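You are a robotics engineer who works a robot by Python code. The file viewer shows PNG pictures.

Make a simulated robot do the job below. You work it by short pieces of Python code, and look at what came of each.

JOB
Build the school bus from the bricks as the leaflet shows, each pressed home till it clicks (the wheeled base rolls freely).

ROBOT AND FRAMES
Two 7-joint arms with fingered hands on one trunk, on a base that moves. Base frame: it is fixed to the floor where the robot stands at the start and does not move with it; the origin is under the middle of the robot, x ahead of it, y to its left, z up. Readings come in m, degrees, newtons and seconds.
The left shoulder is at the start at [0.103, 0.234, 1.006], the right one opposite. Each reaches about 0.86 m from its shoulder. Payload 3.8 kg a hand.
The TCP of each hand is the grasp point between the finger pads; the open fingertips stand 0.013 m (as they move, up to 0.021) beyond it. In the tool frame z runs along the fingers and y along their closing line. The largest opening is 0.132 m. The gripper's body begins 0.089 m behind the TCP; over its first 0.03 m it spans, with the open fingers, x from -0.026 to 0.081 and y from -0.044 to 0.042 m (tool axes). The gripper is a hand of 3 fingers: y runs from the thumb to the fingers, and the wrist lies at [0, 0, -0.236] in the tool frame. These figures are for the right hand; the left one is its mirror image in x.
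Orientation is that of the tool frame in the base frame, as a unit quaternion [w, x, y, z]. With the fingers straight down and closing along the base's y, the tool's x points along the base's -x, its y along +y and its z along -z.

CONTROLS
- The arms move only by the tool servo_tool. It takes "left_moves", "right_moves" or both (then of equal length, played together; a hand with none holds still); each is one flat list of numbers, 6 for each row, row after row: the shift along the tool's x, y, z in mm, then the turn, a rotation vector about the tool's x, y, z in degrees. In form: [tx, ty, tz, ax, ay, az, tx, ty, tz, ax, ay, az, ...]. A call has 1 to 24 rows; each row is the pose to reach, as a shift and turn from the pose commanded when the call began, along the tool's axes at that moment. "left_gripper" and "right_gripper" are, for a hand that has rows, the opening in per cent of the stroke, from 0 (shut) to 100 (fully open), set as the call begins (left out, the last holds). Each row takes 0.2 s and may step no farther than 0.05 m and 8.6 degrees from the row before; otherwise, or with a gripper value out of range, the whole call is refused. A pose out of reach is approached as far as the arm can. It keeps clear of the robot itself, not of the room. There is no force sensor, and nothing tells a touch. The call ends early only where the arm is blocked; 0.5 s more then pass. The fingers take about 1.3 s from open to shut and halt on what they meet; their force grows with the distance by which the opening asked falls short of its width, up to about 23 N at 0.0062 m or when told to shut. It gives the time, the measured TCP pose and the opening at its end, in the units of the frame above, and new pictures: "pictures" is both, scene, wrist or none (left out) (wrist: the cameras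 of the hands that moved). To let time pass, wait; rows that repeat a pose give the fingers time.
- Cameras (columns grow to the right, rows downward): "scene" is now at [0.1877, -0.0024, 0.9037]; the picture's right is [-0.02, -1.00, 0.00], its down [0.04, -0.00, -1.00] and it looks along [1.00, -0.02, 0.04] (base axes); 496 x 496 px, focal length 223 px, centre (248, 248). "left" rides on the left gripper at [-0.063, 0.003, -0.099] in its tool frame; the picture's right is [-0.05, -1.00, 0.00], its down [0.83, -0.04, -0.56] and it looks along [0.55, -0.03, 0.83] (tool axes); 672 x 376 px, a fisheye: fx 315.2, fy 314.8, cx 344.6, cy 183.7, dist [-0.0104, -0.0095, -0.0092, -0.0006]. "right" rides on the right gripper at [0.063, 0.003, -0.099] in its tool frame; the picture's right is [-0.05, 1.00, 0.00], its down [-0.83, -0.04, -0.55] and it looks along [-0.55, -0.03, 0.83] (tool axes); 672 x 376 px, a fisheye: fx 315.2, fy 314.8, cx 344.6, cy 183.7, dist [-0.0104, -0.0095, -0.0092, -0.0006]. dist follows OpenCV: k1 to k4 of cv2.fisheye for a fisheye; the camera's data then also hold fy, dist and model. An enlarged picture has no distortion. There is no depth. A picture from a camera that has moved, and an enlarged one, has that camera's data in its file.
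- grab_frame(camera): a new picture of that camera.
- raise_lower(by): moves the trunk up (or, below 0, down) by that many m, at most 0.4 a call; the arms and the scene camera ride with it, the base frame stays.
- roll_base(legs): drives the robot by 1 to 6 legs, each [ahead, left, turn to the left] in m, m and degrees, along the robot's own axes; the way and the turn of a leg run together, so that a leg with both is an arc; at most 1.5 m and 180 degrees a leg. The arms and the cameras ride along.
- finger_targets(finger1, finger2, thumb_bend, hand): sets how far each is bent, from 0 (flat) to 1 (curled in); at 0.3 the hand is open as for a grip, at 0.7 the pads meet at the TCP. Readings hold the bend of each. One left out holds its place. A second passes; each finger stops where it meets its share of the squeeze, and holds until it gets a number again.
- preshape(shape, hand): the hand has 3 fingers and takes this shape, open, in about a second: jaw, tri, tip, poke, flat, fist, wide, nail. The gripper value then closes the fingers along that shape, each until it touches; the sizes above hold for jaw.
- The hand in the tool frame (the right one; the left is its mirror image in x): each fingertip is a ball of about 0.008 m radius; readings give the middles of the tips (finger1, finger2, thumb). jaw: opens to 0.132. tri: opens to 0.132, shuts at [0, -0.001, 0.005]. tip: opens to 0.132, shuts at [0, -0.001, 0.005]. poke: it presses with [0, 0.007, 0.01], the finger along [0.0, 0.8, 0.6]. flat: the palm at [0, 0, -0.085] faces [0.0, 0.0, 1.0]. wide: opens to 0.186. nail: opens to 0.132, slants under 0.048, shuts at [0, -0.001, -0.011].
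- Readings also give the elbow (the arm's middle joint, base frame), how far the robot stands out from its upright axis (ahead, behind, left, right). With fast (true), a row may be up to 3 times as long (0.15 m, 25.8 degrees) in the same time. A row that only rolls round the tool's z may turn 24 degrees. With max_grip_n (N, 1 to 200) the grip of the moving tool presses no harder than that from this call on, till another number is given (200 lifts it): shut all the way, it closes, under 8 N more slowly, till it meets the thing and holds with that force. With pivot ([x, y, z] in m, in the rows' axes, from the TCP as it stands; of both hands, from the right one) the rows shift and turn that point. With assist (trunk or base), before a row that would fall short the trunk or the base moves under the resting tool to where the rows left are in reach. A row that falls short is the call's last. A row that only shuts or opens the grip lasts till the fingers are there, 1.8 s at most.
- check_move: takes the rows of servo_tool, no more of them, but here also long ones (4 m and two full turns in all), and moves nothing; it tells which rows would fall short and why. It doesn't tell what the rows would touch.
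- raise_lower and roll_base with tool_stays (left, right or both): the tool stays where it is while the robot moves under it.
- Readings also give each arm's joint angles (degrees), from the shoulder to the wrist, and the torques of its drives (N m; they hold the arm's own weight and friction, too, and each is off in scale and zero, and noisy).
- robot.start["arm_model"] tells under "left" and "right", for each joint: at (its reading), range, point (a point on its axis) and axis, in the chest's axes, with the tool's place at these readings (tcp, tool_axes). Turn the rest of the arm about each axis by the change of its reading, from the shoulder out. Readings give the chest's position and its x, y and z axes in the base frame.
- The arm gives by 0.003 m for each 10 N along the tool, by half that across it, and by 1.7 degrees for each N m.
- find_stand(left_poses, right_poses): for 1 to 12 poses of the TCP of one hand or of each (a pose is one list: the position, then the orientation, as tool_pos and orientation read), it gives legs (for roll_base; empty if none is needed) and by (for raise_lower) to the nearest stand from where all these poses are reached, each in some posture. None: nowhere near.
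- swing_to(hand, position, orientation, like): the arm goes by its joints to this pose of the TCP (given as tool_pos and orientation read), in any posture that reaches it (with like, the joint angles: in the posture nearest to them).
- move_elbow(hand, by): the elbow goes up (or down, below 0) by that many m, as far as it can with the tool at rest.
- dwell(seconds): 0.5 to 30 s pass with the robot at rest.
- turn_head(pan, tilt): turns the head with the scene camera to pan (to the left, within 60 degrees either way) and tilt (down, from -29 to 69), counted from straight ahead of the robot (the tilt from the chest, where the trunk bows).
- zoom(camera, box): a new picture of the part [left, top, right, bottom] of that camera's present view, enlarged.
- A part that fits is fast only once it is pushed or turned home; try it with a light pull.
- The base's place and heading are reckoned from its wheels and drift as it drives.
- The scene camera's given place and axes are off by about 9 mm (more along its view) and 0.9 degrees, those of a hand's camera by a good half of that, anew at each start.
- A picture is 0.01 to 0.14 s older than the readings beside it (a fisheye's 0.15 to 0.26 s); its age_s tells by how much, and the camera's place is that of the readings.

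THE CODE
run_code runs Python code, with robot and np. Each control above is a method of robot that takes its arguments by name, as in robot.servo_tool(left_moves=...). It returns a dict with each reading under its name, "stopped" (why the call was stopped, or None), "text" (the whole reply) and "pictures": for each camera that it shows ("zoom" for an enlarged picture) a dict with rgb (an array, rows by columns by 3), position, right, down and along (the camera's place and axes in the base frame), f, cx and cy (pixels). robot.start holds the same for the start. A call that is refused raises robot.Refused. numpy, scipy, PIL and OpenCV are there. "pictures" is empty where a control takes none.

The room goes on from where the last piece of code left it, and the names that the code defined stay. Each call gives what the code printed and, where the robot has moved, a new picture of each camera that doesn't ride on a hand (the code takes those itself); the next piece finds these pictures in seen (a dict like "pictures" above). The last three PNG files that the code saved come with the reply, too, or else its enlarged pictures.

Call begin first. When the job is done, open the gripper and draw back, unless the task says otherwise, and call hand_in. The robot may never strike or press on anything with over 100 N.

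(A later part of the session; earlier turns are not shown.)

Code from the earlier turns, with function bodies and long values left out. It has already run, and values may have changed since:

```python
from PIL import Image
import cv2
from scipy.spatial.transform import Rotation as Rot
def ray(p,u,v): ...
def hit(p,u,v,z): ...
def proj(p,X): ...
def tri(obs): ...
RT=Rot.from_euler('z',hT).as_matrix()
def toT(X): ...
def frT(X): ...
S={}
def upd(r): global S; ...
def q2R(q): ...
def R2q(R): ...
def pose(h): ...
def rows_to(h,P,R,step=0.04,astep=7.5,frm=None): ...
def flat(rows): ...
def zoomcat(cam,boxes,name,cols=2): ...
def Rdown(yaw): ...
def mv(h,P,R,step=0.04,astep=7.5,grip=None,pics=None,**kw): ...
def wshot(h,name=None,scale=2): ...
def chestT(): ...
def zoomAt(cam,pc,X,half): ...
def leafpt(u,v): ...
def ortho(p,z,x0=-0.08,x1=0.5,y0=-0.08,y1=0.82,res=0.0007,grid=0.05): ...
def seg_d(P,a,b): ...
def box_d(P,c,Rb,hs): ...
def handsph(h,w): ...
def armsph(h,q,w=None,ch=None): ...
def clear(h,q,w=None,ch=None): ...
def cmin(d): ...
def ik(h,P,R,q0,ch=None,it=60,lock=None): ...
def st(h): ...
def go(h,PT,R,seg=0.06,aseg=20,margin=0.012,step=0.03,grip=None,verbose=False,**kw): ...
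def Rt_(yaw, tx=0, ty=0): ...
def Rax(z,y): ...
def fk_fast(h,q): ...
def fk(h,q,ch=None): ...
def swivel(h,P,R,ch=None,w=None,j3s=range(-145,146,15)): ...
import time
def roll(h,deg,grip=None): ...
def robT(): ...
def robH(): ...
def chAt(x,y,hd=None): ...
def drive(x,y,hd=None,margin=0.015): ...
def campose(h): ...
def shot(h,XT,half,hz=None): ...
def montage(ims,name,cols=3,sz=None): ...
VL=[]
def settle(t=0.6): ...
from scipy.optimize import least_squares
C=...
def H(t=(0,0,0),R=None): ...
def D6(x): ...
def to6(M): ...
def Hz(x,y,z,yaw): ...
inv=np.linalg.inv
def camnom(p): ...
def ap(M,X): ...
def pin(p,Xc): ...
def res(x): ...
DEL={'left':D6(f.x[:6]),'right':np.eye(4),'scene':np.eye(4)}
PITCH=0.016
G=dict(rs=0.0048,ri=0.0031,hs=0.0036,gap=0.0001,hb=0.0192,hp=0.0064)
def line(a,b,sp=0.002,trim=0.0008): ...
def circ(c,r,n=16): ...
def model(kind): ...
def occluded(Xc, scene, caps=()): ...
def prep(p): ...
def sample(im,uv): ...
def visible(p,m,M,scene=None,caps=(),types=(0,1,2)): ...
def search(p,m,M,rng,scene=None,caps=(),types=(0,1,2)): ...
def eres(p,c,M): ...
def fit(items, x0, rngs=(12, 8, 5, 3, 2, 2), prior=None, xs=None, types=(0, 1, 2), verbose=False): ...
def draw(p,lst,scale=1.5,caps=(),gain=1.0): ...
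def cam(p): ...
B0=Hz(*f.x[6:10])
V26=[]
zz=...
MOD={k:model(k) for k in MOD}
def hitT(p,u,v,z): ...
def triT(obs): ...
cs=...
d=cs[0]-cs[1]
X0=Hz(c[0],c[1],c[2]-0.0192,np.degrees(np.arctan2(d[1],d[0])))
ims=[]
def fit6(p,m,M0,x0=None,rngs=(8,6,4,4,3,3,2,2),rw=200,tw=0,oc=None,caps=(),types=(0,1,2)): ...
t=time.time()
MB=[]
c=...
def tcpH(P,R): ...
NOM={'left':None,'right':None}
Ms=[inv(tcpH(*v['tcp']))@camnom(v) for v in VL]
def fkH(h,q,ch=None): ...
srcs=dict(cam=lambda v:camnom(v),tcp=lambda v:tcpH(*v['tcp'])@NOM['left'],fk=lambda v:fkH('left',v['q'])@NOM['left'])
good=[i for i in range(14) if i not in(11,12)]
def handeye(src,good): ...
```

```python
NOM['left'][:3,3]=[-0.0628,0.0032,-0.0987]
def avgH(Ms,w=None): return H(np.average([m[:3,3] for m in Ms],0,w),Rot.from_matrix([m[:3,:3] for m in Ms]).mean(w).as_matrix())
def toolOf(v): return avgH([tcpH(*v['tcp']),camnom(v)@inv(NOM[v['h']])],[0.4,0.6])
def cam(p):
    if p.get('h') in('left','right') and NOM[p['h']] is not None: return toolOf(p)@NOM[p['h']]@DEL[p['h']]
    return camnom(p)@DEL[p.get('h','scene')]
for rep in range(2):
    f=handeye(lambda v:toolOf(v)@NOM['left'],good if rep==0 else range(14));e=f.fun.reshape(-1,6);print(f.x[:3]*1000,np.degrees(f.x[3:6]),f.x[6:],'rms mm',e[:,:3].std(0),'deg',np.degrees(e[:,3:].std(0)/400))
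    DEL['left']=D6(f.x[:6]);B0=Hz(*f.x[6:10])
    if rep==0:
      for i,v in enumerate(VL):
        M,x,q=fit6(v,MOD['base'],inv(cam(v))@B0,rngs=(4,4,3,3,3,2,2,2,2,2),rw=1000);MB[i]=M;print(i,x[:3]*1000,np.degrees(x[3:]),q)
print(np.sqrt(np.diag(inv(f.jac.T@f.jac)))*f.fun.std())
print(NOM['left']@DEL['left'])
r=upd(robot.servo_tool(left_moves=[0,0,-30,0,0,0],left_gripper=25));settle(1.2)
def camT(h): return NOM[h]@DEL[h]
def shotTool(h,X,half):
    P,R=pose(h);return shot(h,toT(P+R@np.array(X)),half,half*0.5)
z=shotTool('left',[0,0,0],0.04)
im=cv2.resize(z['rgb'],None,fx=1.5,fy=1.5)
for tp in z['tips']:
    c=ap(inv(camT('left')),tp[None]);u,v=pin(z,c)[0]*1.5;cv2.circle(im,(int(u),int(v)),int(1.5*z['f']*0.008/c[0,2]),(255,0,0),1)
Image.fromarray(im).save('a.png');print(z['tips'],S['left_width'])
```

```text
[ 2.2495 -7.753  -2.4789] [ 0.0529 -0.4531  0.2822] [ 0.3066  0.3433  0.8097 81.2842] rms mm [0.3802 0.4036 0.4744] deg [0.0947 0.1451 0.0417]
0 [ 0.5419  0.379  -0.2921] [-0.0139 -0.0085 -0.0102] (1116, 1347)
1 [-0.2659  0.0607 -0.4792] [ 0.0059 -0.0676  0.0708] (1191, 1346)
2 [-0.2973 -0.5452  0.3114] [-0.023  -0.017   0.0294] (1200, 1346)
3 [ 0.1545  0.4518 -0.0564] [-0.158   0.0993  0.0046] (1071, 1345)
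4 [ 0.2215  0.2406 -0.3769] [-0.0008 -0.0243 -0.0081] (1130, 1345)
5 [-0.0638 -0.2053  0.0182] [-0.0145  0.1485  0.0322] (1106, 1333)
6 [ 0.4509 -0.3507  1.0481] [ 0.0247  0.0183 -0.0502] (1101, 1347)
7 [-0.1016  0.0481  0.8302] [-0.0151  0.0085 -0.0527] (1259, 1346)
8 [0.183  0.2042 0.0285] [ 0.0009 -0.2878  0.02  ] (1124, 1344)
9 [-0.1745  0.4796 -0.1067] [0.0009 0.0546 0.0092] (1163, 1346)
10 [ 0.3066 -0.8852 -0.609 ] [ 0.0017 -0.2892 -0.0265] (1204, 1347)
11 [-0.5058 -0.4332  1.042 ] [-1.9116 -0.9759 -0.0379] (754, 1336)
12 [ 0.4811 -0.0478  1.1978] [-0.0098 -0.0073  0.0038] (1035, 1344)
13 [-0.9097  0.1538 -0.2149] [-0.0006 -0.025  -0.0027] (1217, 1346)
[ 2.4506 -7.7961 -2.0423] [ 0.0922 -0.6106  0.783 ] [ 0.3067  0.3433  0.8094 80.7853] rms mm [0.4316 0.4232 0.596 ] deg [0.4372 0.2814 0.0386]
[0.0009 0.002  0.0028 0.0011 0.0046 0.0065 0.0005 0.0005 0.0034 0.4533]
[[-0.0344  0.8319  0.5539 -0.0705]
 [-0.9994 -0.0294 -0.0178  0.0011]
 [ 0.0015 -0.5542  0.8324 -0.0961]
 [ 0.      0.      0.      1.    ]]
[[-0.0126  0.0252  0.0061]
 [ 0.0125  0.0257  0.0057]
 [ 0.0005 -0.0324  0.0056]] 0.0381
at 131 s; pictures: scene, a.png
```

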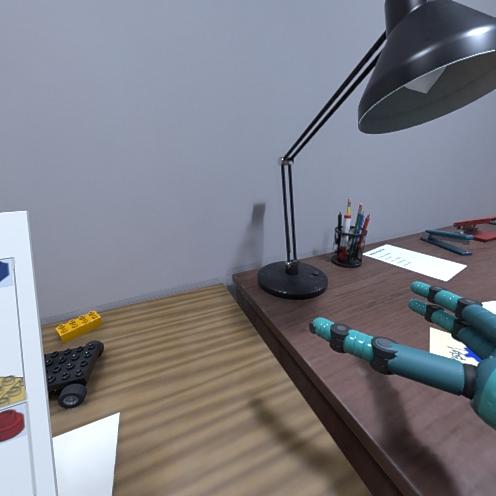

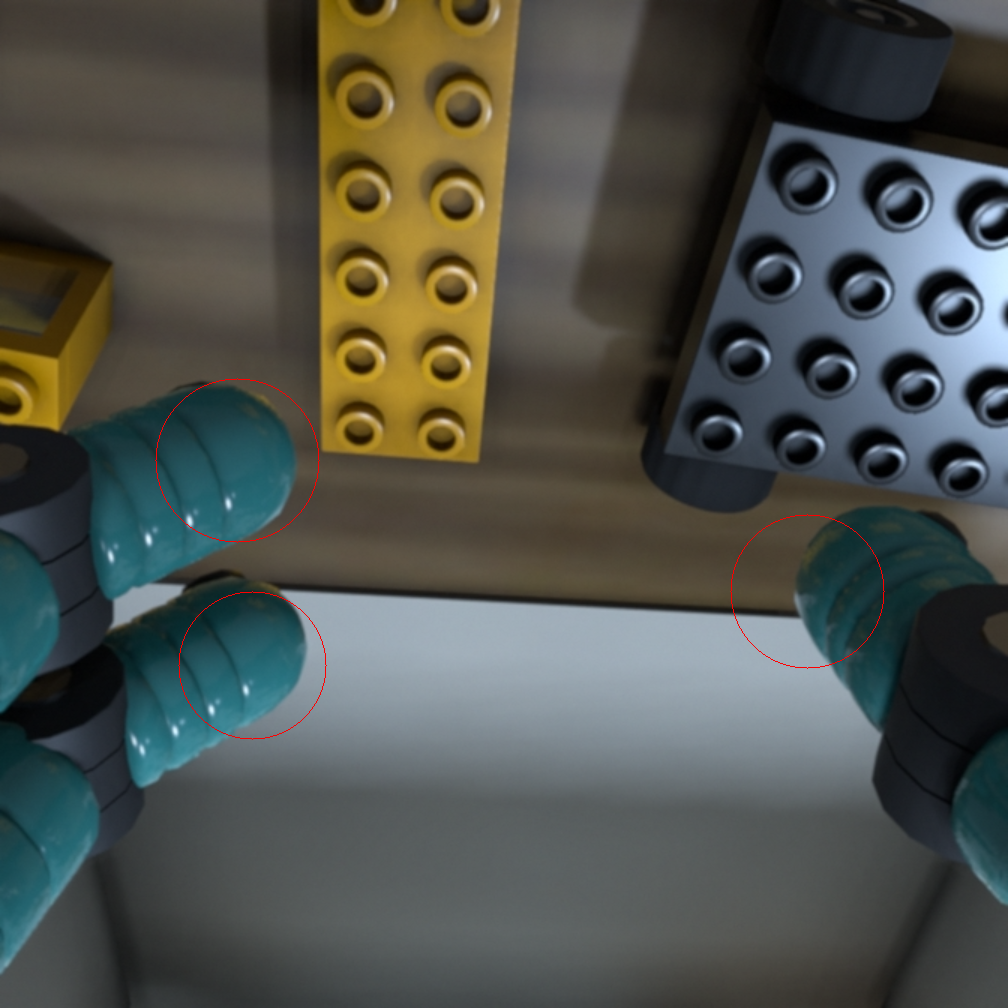

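```python
good=[i for i in range(14) if i!=11]
f=handeye(lambda v:toolOf(v)@NOM['left'],good);e=f.fun.reshape(-1,6);print(f.x[:3]*1000,np.degrees(f.x[3:6]),f.x[6:],'rms mm',e[:,:3].std(0),'deg',np.degrees(e[:,3:].std(0)/400))
DEL['left']=D6(f.x[:6]);B0=Hz(*f.x[6:10])
def tipsim(h,half=0.04,sc=0.75):
    z=shotTool(h,[0,0,0],half);im=cv2.resize(z['rgb'],None,fx=sc,fy=sc)
    for tp in z['tips']:
        c=ap(inv(camT(h)),tp[None]);u,v=pin(z,c)[0]*sc;cv2.circle(im,(int(u),int(v)),int(sc*z['f']*0.008/c[0,2]),(255,0,0),1)
    print(S[h+'_shape'],S[h+'_width'],S[h+'_bend'],z['tips'].tolist());return im
def grip(h,pc,t=0.8,**kw):
    upd(robot.servo_tool(**{h+'_moves':[0]*6,h+'_gripper':float(pc)},**kw));return settle(t)
settle(1);ims=[tipsim('left')]
grip('left',12);ims.append(tipsim('left'))
for sh in('tri','tip','nail'):
    upd(robot.preshape(shape=sh,hand='left'));grip('left',14,1.2);ims.append(tipsim('left'))
grip('left',30,1.2);ims.append(tipsim('left'))
montage(ims,'m.png',3)
```

```text
[ 2.1886 -8.0043 -2.1532] [ 0.0517 -0.434   0.2677] [ 0.3067  0.3433  0.8094 81.3083] rms mm [0.3811 0.3792 0.5631] deg [0.0438 0.1229 0.0323]
jaw 0.0319 [0.6, 0.6, 0.6] [[-0.0119, 0.024, 0.0049], [0.0129, 0.0244, 0.0053], [-0.0002, -0.027, 0.004]]
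jaw 0.0163 [0.65, 0.65, 0.65] [[-0.0119, 0.0165, 0.0051], [0.0124, 0.0155, 0.005], [0.0004, -0.017, 0.0038]]
tri 0.0191 [0.64, 0.64, 0.64] [[-0.0131, 0.017, 0.0051], [0.0119, 0.017, 0.0047], [0.0001, -0.0185, 0.0045]]
tip 0.0182 [0.65, 0.65, 0.65] [[-0.0123, 0.0176, 0.0054], [0.0118, 0.0164, 0.0046], [-0.0001, -0.0173, 0.0037]]
nail 0.0177 [0.7, 0.7, 0.54] [[-0.0117, 0.017, -0.0104], [0.012, 0.0169, -0.0104], [0.0002, -0.0184, -0.0125]]
nail 0.038 [0.62, 0.62, 0.44] [[-0.0113, 0.0272, -0.0102], [0.0117, 0.0276, -0.0098], [0.0003, -0.0288, -0.0118]]
at 151 s; pictures: scene, m.png
```

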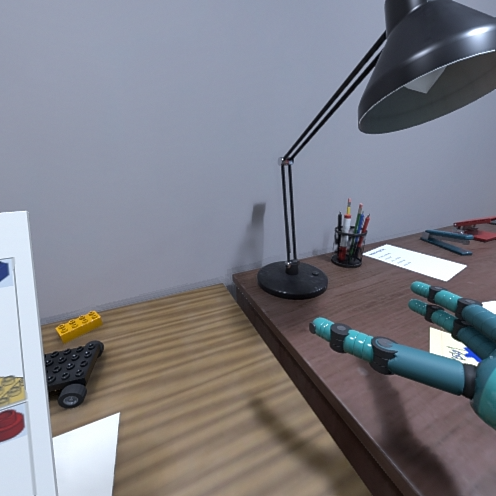

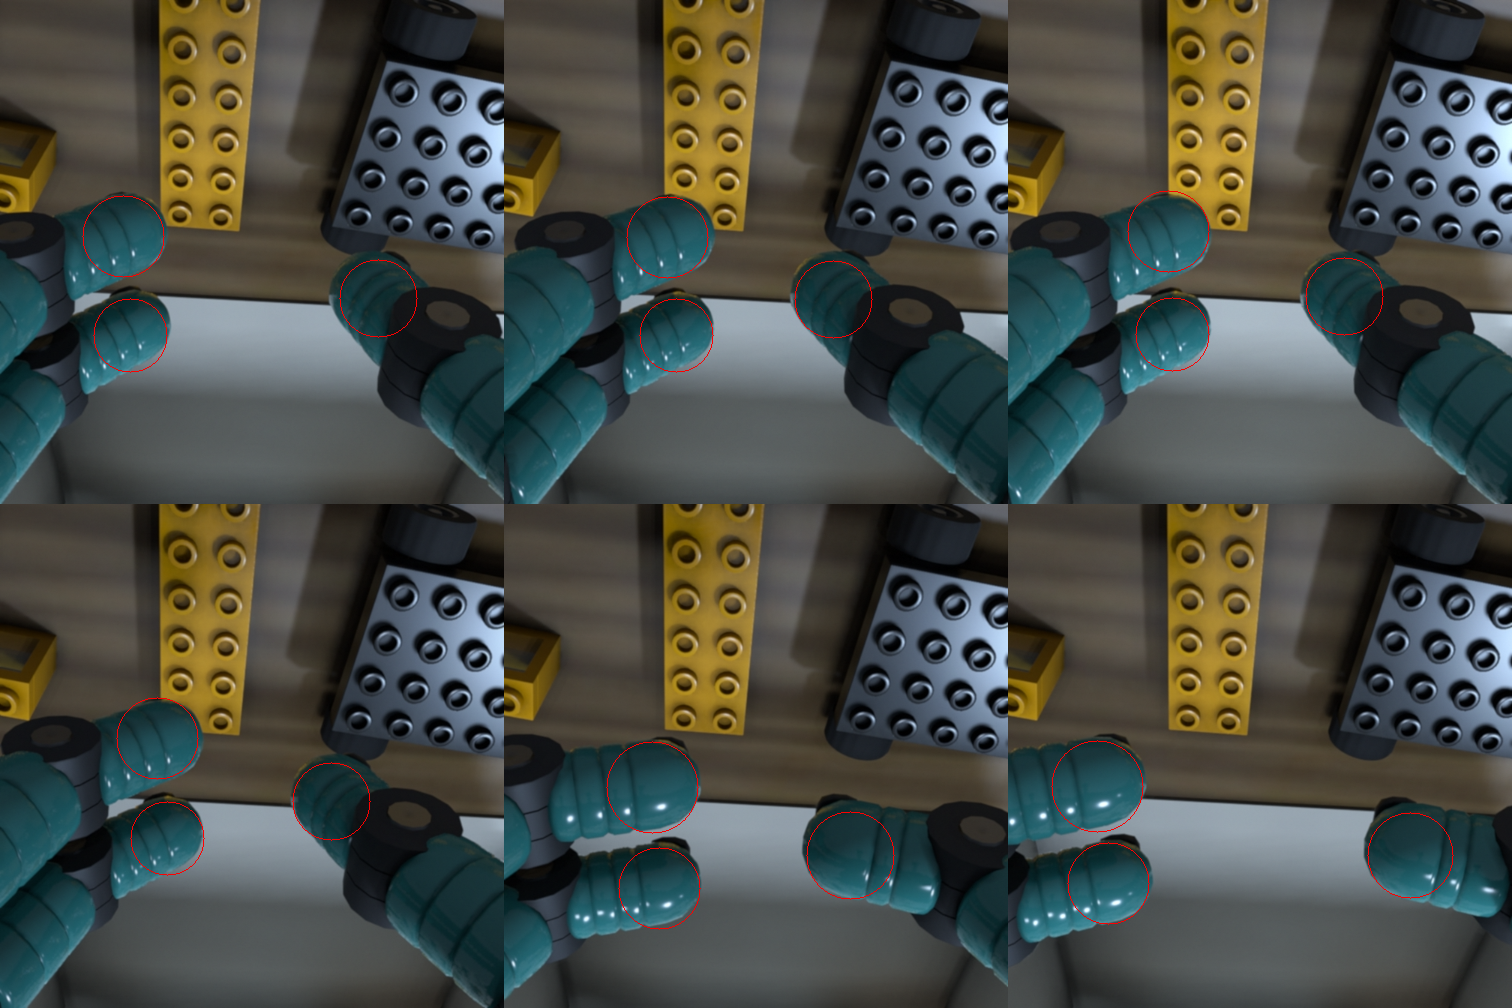

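```python
upd(robot.preshape(shape='jaw',hand='left'))
r=upd(robot.move_elbow(hand='left',by=0.06));st('left')
SV=[]
print(go('left',[0.30,0.52,1.0],Rt_(-90,0,15),aseg=25));st('left');settle()
SV.append(shot('left',[0.33,0.62,0.79],0.16,0.02));SV.append(shot('left',[0.2,0.68,0.79],0.15,0.02))
print(go('left',[0.33,0.58,1.0],Rt_(0,0,15),aseg=25));st('left');settle()
SV.append(shot('left',[0.33,0.62,0.79],0.16,0.02));SV.append(shot('left',[0.17,0.68,0.79],0.15,0.02))
montage([v['rgb'] for v in SV],'m.png',2)
```

```text
left T [0.3344 0.4599 0.9121] z [-0.089 -0.005 -0.996] yaw -0.2 elb [0.156 0.596 1.326] w 0.1309 q [121.4, 72.6, -142.3, 93.1, -53.1, 53.7, -53.4] ('back', 0.039)
True
left T [0.3017 0.5192 1.0024] z [ 0.003  0.259 -0.966] yaw -89.9 elb [0.107 0.666 1.323] w 0.1309 q [120.7, 89.0, -120.8, 107.8, -80.7, 81.9, -124.7] ('left', 0.037)
True
left T [0.329  0.5782 1.0003] z [ 0.     0.258 -0.966] yaw 0.2 elb [0.097 0.677 1.324] w 0.1309 q [117.7, 90.5, -123.8, 98.1, -80.9, 79.6, -46.4] ('left', 0.023)
at 165 s; pictures: scene, m.png
```

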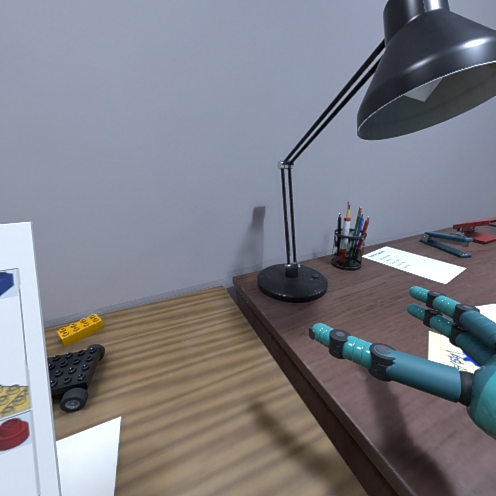

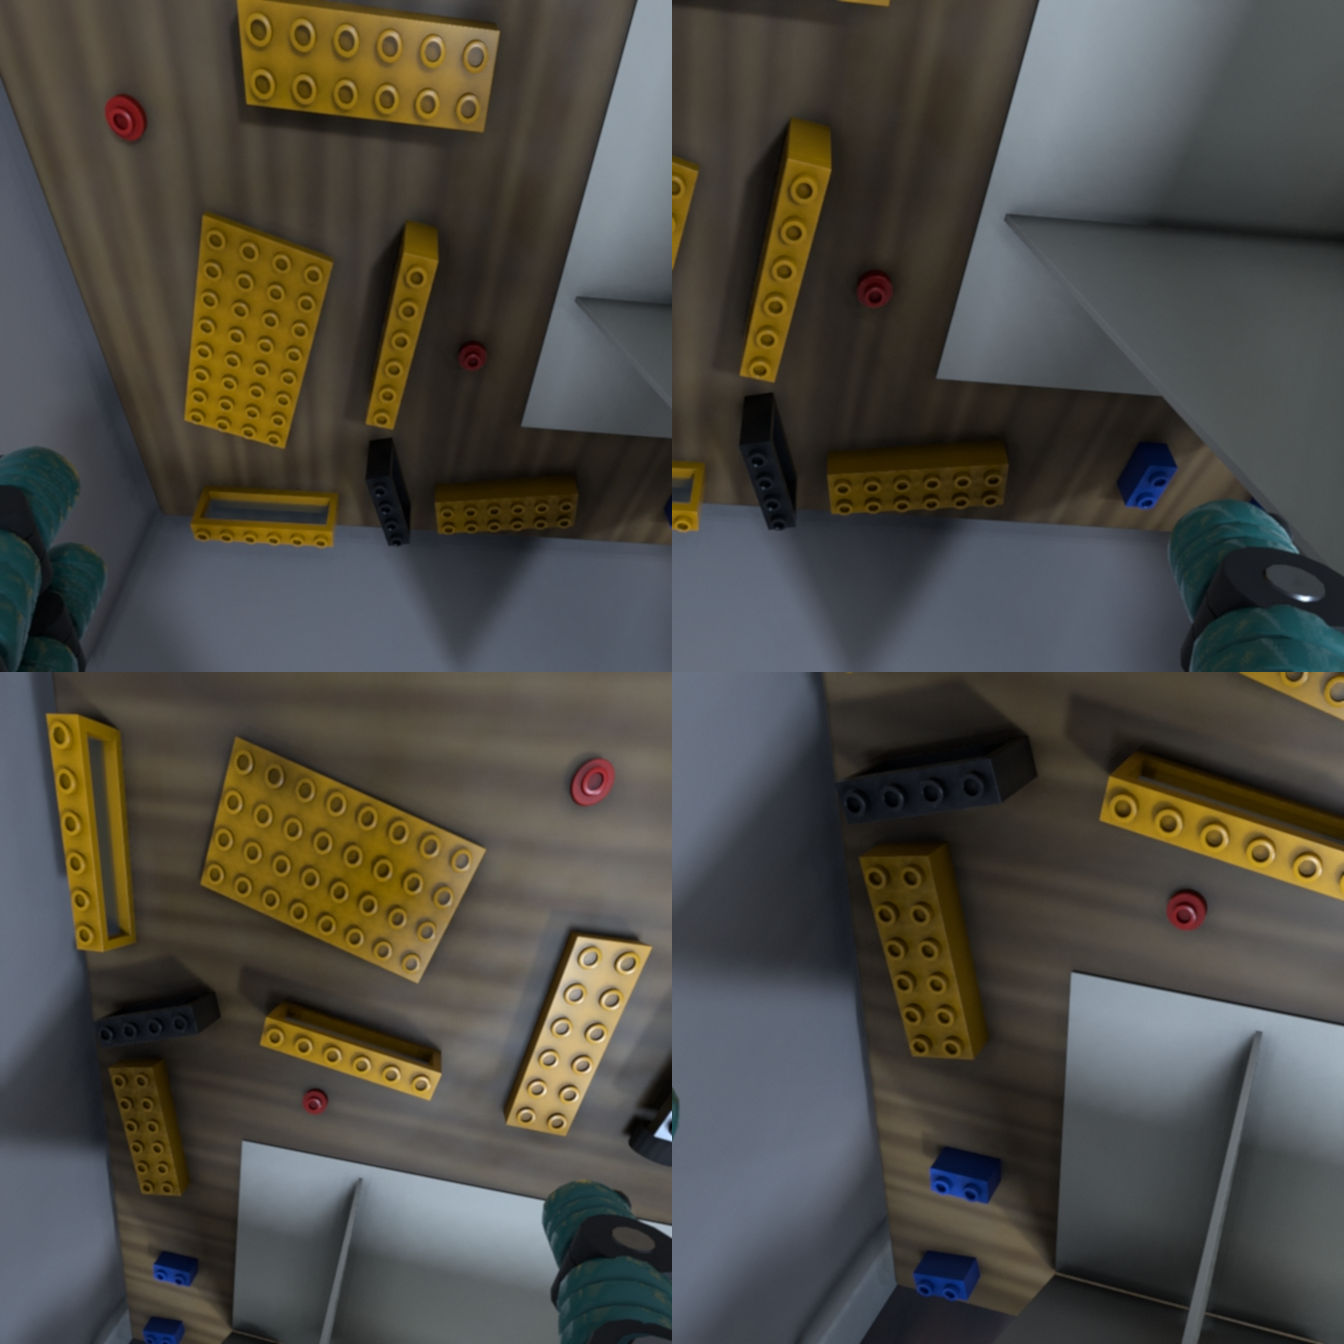

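```python
T=lambda a,pa,b,pb:triT([(SV[a],*pa),(SV[b],*pb)])
pts=dict(roof=[T(0,a,2,b) for a,b in [((204,214),(485,177)),((333,262),(418,310)),((285,448),(202,212)),((185,420),(236,66))]],
 W1=[T(0,(416,277),2,(421,411)),T(0,(381,419),2,(276,366))],K=[T(1,(86,461),3,(300,114)),T(1,(106,523),3,(182,132))],W2=[T(0,(203,536),2,(60,64)),T(0,(323,542),2,(86,264))],
 B=[T(1,(170,487),3,(240,205)),T(1,(320,497),3,(248,375))],S1=[T(1,(480,472),3,(299,521)),T(1,(471,497),3,(269,515))],S2=[hitT(SV[3],284,619,0.804),hitT(SV[3],254,613,0.804)],
 R1=[T(1,(203,293),3,(513,241))],R2=[T(0,(122,120),2,(594,108))],foot=[T(1,(265,379),3,(401,300)),hitT(SV[3],384,602,0.783)],tabl=[hitT(SV[0],160,513,0.7805),hitT(SV[0],0,60,0.7805),hitT(SV[3],150,10,0.7805),hitT(SV[3],224,612,0.7805),hitT(SV[3],345,640,0.7805)])
for k,v in pts.items(): print(k,np.array(v).tolist().__repr__()[:0],np.array(v).round(4).tolist())
wl=wshot('left','wl.png');wl['h']='left';wl['tcp']=pose('left')
```

```text
roof  [[0.4013, 0.5371, 0.7765], [0.3403, 0.5559, 0.7784], [0.3787, 0.6798, 0.7771], [0.4403, 0.6613, 0.776]]
W1  [[0.2986, 0.5445, 0.8157], [0.313, 0.6232, 0.8166]]
K  [[0.3135, 0.6795, 0.8151], [0.3018, 0.7268, 0.8146]]
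W2  [[0.436, 0.7343, 0.8105], [0.3529, 0.7335, 0.8119]]
B  [[0.2678, 0.7161, 0.7958], [0.184, 0.7201, 0.795]]
S1  [[0.1034, 0.6965, 0.7966], [0.1024, 0.7135, 0.7976]]
S2  [[0.0296, 0.7083, 0.804], [0.0282, 0.7266, 0.804]]
R1  [[0.2635, 0.605, 0.7815]]
R2  [[0.4275, 0.4999, 0.7798]]
foot  [[0.2267, 0.6523, 0.779], [0.0384, 0.657, 0.783]]
tabl  [[0.4776, 0.745, 0.7805], [0.4687, 0.4824, 0.7805], [0.3353, 0.7562, 0.7805], [-0.0084, 0.7611, 0.7805], [-0.0054, 0.6819, 0.7805]]
at 165 s; pictures: wl.png
```

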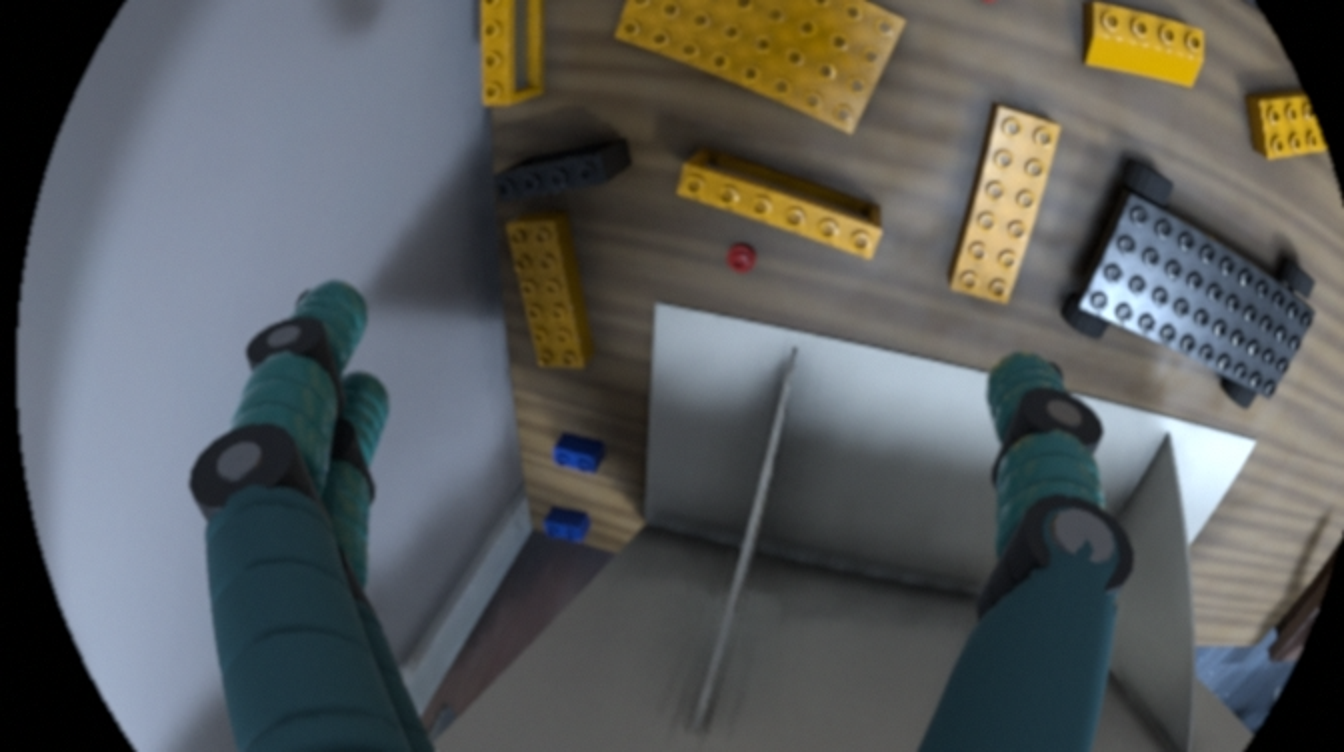

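```python
ZT=0.7805
def init2(pa,ua,ub,z):
    a=hitT(pa,*ua,z);b=hitT(pa,*ub,z);c=(a+b)/2;d=b-a;return c[0],c[1],np.degrees(np.arctan2(d[1],d[0])),np.linalg.norm(d)
def pnp(p,X,uv,M0):
    f=least_squares(lambda x:np.r_[(pin(p,ap(M0@D6(x),np.array(X)))-np.array(uv)).ravel(),x[3:]*500],np.zeros(6));return M0@D6(f.x)
def yawOf(M): return np.degrees(np.arctan2(M[1,0],M[0,0]))
def show(M): return 'xyz %s yaw %.2f tilt(zaxis) %s'%(M[:3,3].round(4),yawOf(M),np.degrees(M[:2,2]).round(2))
R0=Hz(0.388,0.606,ZT,73)
a,b=0.064,0.032
for v,uv in [(SV[0],[(204,214),(333,262),(285,448),(185,420)]),(SV[2],[(485,177),(418,310),(202,212),(236,66)])]:
    M=pnp(v,[[-a,-b,.0064],[-a,b,.0064],[a,b,.0064],[a,-b,.0064]],uv,inv(cam(v))@R0)
    M,x,q=fit6(v,MOD['roof'],M,rngs=(4,3,3,2,2,2),rw=50);print('roof',show(cam(v)@M),q)
for v,uv in [(SV[0],[(499,31),(485,131),(245,104)]),(SV[2],[(566,463),(505,453),(576,265),(651,274)])]:
    X=[[-.048,-.016,.0192],[-.048,.016,.0192],[.048,.016,.0192],[.048,-.016,.0192]][:len(uv)]
    M=pnp(v,X,uv,inv(cam(v))@X0)
    M,x,q=fit6(v,MOD['b26'],M,rngs=(4,3,3,2,2,2),rw=50);print('b26',show(cam(v)@M),q)
print(show(X0))
for v in SV[::2]: print(to6(inv(tcpH(*v['tcp'])@NOM['left'])@camnom(v))*1000)
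```

```text
roof xyz [0.3892 0.6075 0.773 ] yaw 72.54 tilt(zaxis) [ 0.42 -0.54] (1125, 1180)
roof xyz [0.3905 0.607  0.7782] yaw 72.57 tilt(zaxis) [ 0.09 -0.19] (1064, 1092)
b26 xyz [0.3209 0.4767 0.7729] yaw -3.04 tilt(zaxis) [-0.3  -0.81] (455, 488)
b26 xyz [0.3219 0.4756 0.7777] yaw -2.90 tilt(zaxis) [0.2  0.58] (487, 549)
xyz [0.3225 0.475  0.78  ] yaw -1.93 tilt(zaxis) [ 0. -0.]
[-0.4479  0.0382  0.0079  0.3426 -1.2803 -3.0754]
[-0.5339 -1.3743  1.051   2.362   1.2625  3.2729]
at 165 s; pictures: none, as the robot has not moved
```

```python
print(S['left_tool_pos'],S['chest position'],SV[2]['position'],SV[2]['age_s'])
RF=Hz(0.390,0.607,ZT,72.55)
def chk(v,kind,M0,**kw):
    M,x,q=fit6(v,MOD[kind],inv(cam(v))@M0,rngs=(10,8,6,5,4,4,3,3,2,2,2),rw=300,**kw);print(kind,show(cam(v)@M),q);return cam(v)@M
for i in range(2):
    settle(1.5);v=shot('left',[0.33,0.62,0.79],0.16,0.02);print(S['left_tool_pos'],S['chest position'],v['position'],v['f'],v['cx'],v['cy'])
    chk(v,'roof',RF@H([0,0,-.002]));chk(v,'b26',X0@H([0,0,-.002]))
for P_,k,M,hf in [([0.39,0.607,0.785],'roof',RF,0.075),([0.3225,0.475,0.79],'b26',X0,0.055),([0.307,0.343,0.81],'base',B0,0.09)]:
    v=shot('left',P_,hf,0.01);print(v['f']);chk(v,k,M@H([0,0,-.002]))
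```

```text
[1.3248, 0.1991, 1.0] [0.6747, 0.1458, 1.1842] [1.3733 0.1532 1.0948] 0.26
[1.3248, 0.1991, 1.0] [0.6747, 0.1458, 1.1842] [1.3732 0.1532 1.0948] 531.3 270.2 523.2
roof xyz [0.3905 0.6069 0.7783] yaw 72.55 tilt(zaxis) [ 0.02 -0.07] (1066, 1092)
b26 xyz [0.3194 0.4698 0.7722] yaw -3.75 tilt(zaxis) [ 5.07 13.33] (367, 498)
[1.3248, 0.1991, 1.0] [0.6747, 0.1458, 1.1842] [1.3732 0.1532 1.0948] 531.3 270.2 523.2
roof xyz [0.3905 0.6069 0.7783] yaw 72.55 tilt(zaxis) [ 0.01 -0.07] (1066, 1092)
b26 xyz [0.3188 0.4741 0.7709] yaw -4.20 tilt(zaxis) [7.4  0.39] (360, 528)
1130.9
roof xyz [0.3906 0.607  0.778 ] yaw 72.54 tilt(zaxis) [-0.15 -0.19] (1079, 1108)
1265.0
b26 xyz [0.3218 0.4757 0.7772] yaw -2.90 tilt(zaxis) [ 0.35 -0.11] (484, 549)
286.9
base xyz [0.306  0.3452 0.8093] yaw 81.53 tilt(zaxis) [1.83 0.17] (914, 1337)
at 168 s; pictures: scene, 245_zoom.png, 246_zoom.png, 247_zoom.png
```

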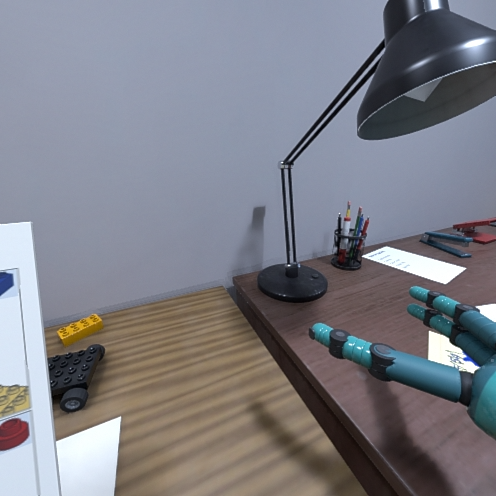

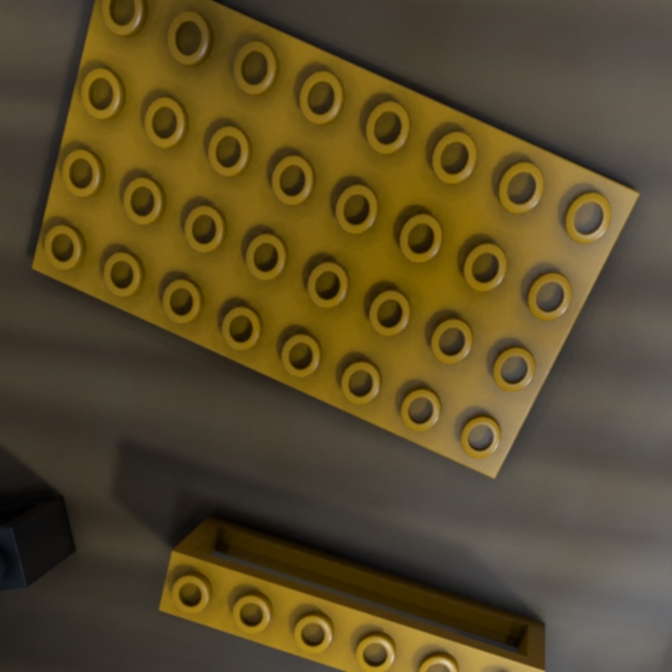

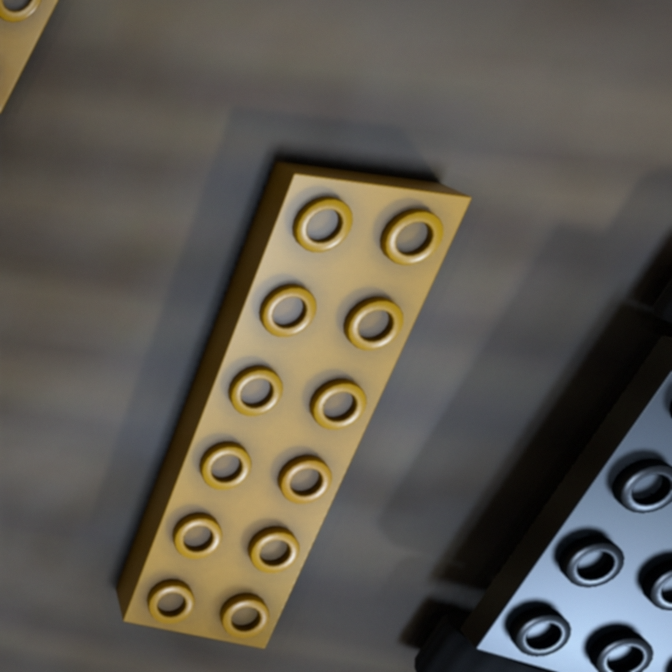

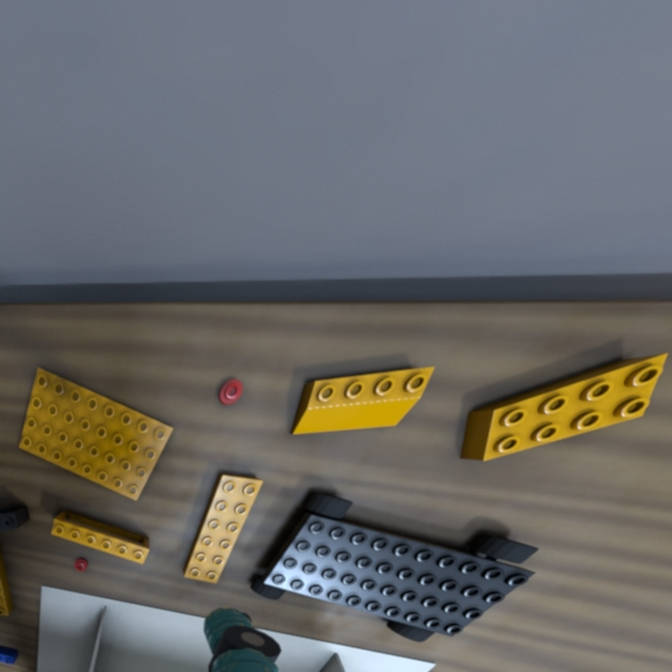

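```python
def settle(t=0.5,nmax=8):
    upd(robot.dwell(seconds=t))
    for i in range(nmax):
        a=np.r_[S['left_tool_pos'],S['right_tool_pos'],S['chest position']];w=np.array([S['left_width'],S['right_width']])
        upd(robot.dwell(seconds=0.5))
        if np.abs(a-np.r_[S['left_tool_pos'],S['right_tool_pos'],S['chest position']]).max()<0.00025 and np.abs(w-[S['left_width'],S['right_width']]).max()<0.0003: return i
    return -1
X0=Hz(0.3218,0.4757,0.778,-2.9)
for v in V26: chk(v,'b26',X0)
print(go('left',[0.30,0.52,1.0],Rt_(-90,0,15),aseg=25));st('left')
for i in range(5):
    upd(robot.dwell(seconds=0.5));v=shot('left',[0.39,0.607,0.785],0.075,0.01);print(S['left_tool_pos'],S['chest position']);chk(v,'roof',RF@H([0,0,-.003]))
SV[0]=shot('left',[0.33,0.62,0.79],0.16,0.02);SV[1]=shot('left',[0.2,0.68,0.79],0.15,0.02)
z=shot('left',[0.25,0.78,0.86],0.12,0.05)
montage([SV[1]['rgb'],z['rgb']],'m.png',2)
```

```text
b26 xyz [0.3229 0.4756 0.7783] yaw -2.82 tilt(zaxis) [-0.02 -0.14] (394, 519)
b26 xyz [0.3229 0.4748 0.7769] yaw -2.83 tilt(zaxis) [ 0.39 -0.15] (480, 497)
True
left T [0.3004 0.5198 1.0006] z [ 0.004  0.259 -0.966] yaw -90.0 elb [0.108 0.665 1.325] w 0.1309 q [116.3, 87.5, -118.5, 106.5, -80.9, 81.5, -124.9] ('left', 0.036)
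[1.2748, 0.1576, 1.0006] [0.6743, 0.1461, 1.1846]
roof xyz [0.392  0.6069 0.7779] yaw 72.62 tilt(zaxis) [-0.09 -0.08] (1059, 1179)
[1.2748, 0.1577, 1.0006] [0.6744, 0.1461, 1.1846]
roof xyz [0.392  0.6071 0.7777] yaw 72.58 tilt(zaxis) [-0.07 -0.11] (1065, 1179)
[1.2748, 0.1577, 1.0006] [0.6744, 0.1461, 1.1846]
roof xyz [0.3921 0.6071 0.7776] yaw 72.58 tilt(zaxis) [-0.06 -0.1 ] (1051, 1179)
[1.2748, 0.1577, 1.0006] [0.6744, 0.1461, 1.1846]
roof xyz [0.3921 0.6071 0.7776] yaw 72.58 tilt(zaxis) [-0.06 -0.1 ] (1057, 1179)
[1.2748, 0.1577, 1.0006] [0.6744, 0.1461, 1.1846]
roof xyz [0.3921 0.6071 0.7776] yaw 72.58 tilt(zaxis) [-0.06 -0.1 ] (1055, 1179)
at 175 s; pictures: scene, m.png
```

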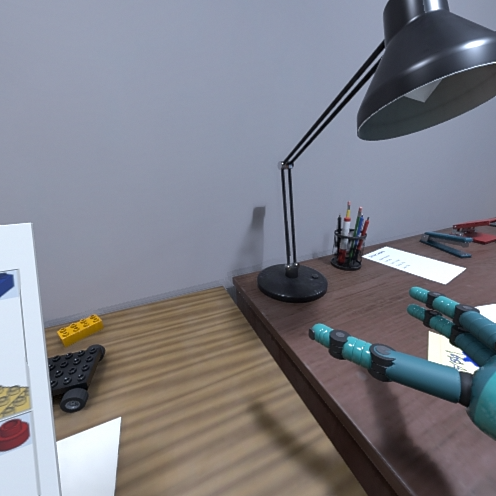

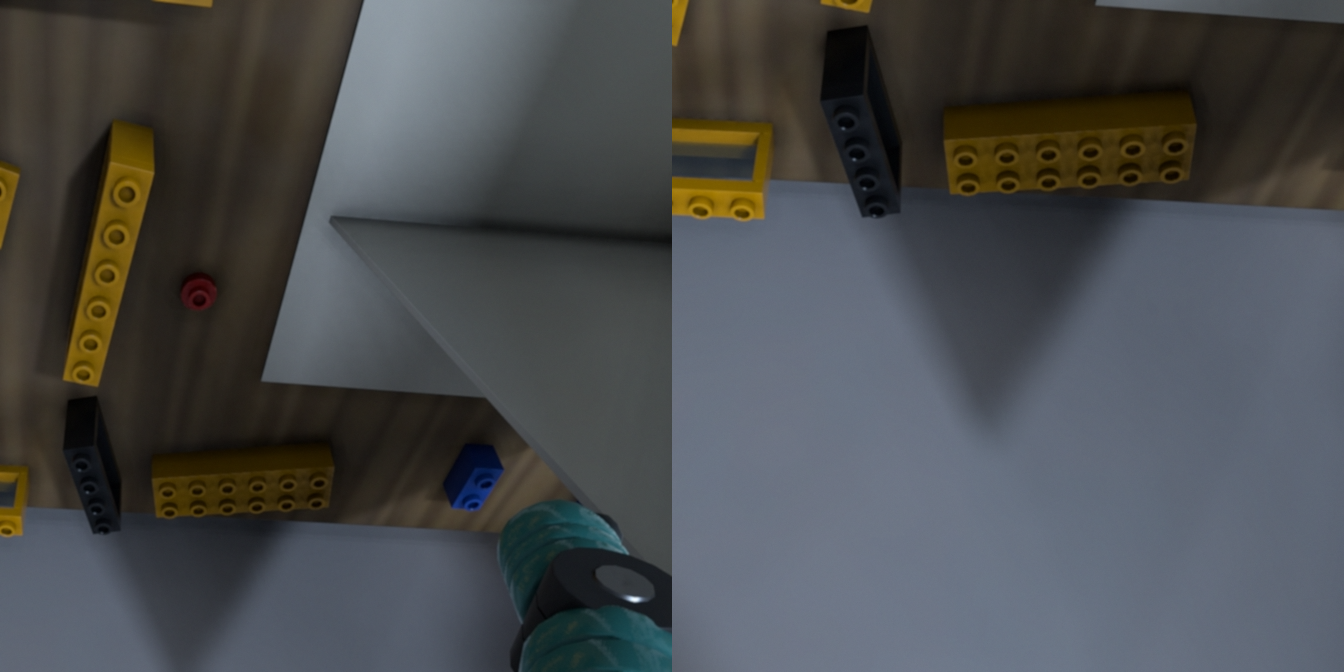

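```python
ZT=0.7778
def rayT(p,u,v):
    M=cam(p)
    if p.get('dist') is not None:
        K=np.array([[p['f'],0,p['cx']],[0,p['fy'],p['cy']],[0,0,1.]]);x,y=cv2.fisheye.undistortPoints(np.array([[[u,v]]],float),K,np.array(p['dist'],float))[0,0]
    else: x,y=(u-p['cx'])/p['f'],(v-p['cy'])/p['f']
    d=M[:3,:3]@[x,y,1];return M[:3,3],d/np.linalg.norm(d)
def hitT(p,u,v,z):
    o,d=rayT(p,u,v);return o+d*(z-o[2])/d[2]
def triT(obs):
    A=np.zeros((3,3));b=np.zeros(3)
    for p,u,v in obs:
        o,d=rayT(p,u,v);N=np.eye(3)-np.outer(d,d);A+=N;b+=N@o
    return np.linalg.solve(A,b)
print('shadow',triT([(z,318,440),(wl,366/2,308/2)]))
print('table left edge',hitT(z,150,183,ZT),hitT(z,660,209,ZT),hitT(SV[3],150,10,ZT),hitT(SV[3],224,612,ZT),'front',hitT(SV[3],345,640,ZT),'back',hitT(SV[0],160,513,ZT),hitT(SV[0],0,60,ZT))
print('foot',hitT(SV[3],401,300,ZT+.002),hitT(SV[3],384,602,ZT+.002),hitT(wl,1256/2,441/2,ZT+.002),'gusset',triT([(SV[3],586,360),(SV[1],331,218)]))
def fitplanar(views,kind,M0,rngs=(8,6,4,4,3,3,2,2),oc=None,freez=False,caps=None):
    def mk(v):
        Ci=inv(cam(v));return (v,MOD[kind],lambda x:Ci@M0@Hz(x[0],x[1],x[2],x[3]),(lambda x:[(MOD[k],Ci@M) for k,M in oc]) if oc else None,caps(v) if caps else ())
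    x,q=fit([mk(v) for v in views],np.zeros(4),rngs=rngs,prior=lambda x:np.array([x[2]*(500 if freez else 1e5)]),xs=[.001,.001,.001,.5]);return M0@Hz(*x),q
def from2(p,ua,ub,kind):
    x,y,yaw,L=init2(p,ua,ub,ZT+MOD[kind]['h']+G['hs']);return Hz(x,y,ZT,yaw)
OBJ={'base':('base',B0),'A':('b26',Hz(0.3227,0.4754,ZT,-2.85)),'roof':('roof',Hz(0.3912,0.607,ZT,72.56))}
ini=dict(W1=('win6',from2(SV[2],(421,411),(276,366),'win6')),K=('win4',from2(SV[3],(300,114),(182,132),'win4')),W2=('win6',from2(SV[2],(86,264),(60,64),'win6')),S1=('b12',from2(SV[3],(299,521),(269,515),'b12')),S2=('b12',from2(SV[3],(284,619),(254,613),'b12')))
x,y,yaw,L=init2(SV[3],(265,377),(222,205),ZT+0.0237);ini['B']=('b26',Hz(x,y,ZT,yaw))
for n,pv in (('R1',(SV[3],513,241)),('R2',(SV[2],594,108))):
    c=hitT(*pv,ZT+0.0109);ini[n]=('red',Hz(c[0],c[1],ZT,0))
for n,(k,M) in ini.items():
    M,q=fitplanar(SV,k,M,rngs=(4,4,3,3,2,2));OBJ[n]=(k,M);print(n,show(M),q)
def drawO(v,sc=1.0,gain=1.3,extra=[],caps=()): return draw(v,[(MOD[k],inv(cam(v))@M) for k,M in OBJ.values()]+extra,sc,gain=gain,caps=caps)
montage([drawO(v) for v in SV],'m.png',2)
```

```text
shadow [0.2584 0.7737 0.8883]
table left edge [0.3286 0.7573 0.7778] [0.1038 0.7599 0.7778] [0.3347 0.7579 0.7778] [-0.0119  0.7629  0.7778] front [-0.0089  0.683   0.7778] back [0.4792 0.7481 0.7778] [0.4708 0.4834 0.7778]
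foot [0.2273 0.6519 0.7798] [0.0347 0.6581 0.7798] [0.2148 0.2312 0.7798] gusset [0.2156 0.5686 0.7815]
W1 xyz [0.3078 0.583  0.7798] yaw 79.73 tilt(zaxis) [0. 0.] [(316, 387), (313, 387), (136, 363), (105, 286)]
K xyz [0.3097 0.7007 0.7778] yaw 103.55 tilt(zaxis) [0. 0.] [(154, 280), (152, 280), (146, 284), (106, 284)]
W2 xyz [0.3947 0.7287 0.7778] yaw -0.39 tilt(zaxis) [0. 0.] [(191, 365), (19, 89), (259, 363), None]
S1 xyz [0.1031 0.7054 0.7778] yaw 87.18 tilt(zaxis) [0. 0.] [(12, 12), (70, 145), (84, 143), (75, 143)]
S2 xyz [0.0261 0.7192 0.7778] yaw 99.03 tilt(zaxis) [0. 0.] [None, (30, 141), (45, 107), (55, 142)]
B xyz [0.228  0.7162 0.7778] yaw 8.99 tilt(zaxis) [0. 0.] [(255, 507), (248, 507), (475, 549), (472, 549)]
R1 xyz [0.2662 0.6045 0.7778] yaw 17.22 tilt(zaxis) [0. 0.] [(67, 78), (67, 78), (34, 78), (24, 78)]
R2 xyz [0.4271 0.4999 0.7778] yaw -9.92 tilt(zaxis) [0. 0.] [(21, 77), None, (70, 76), None]
at 175 s; pictures: m.png
```

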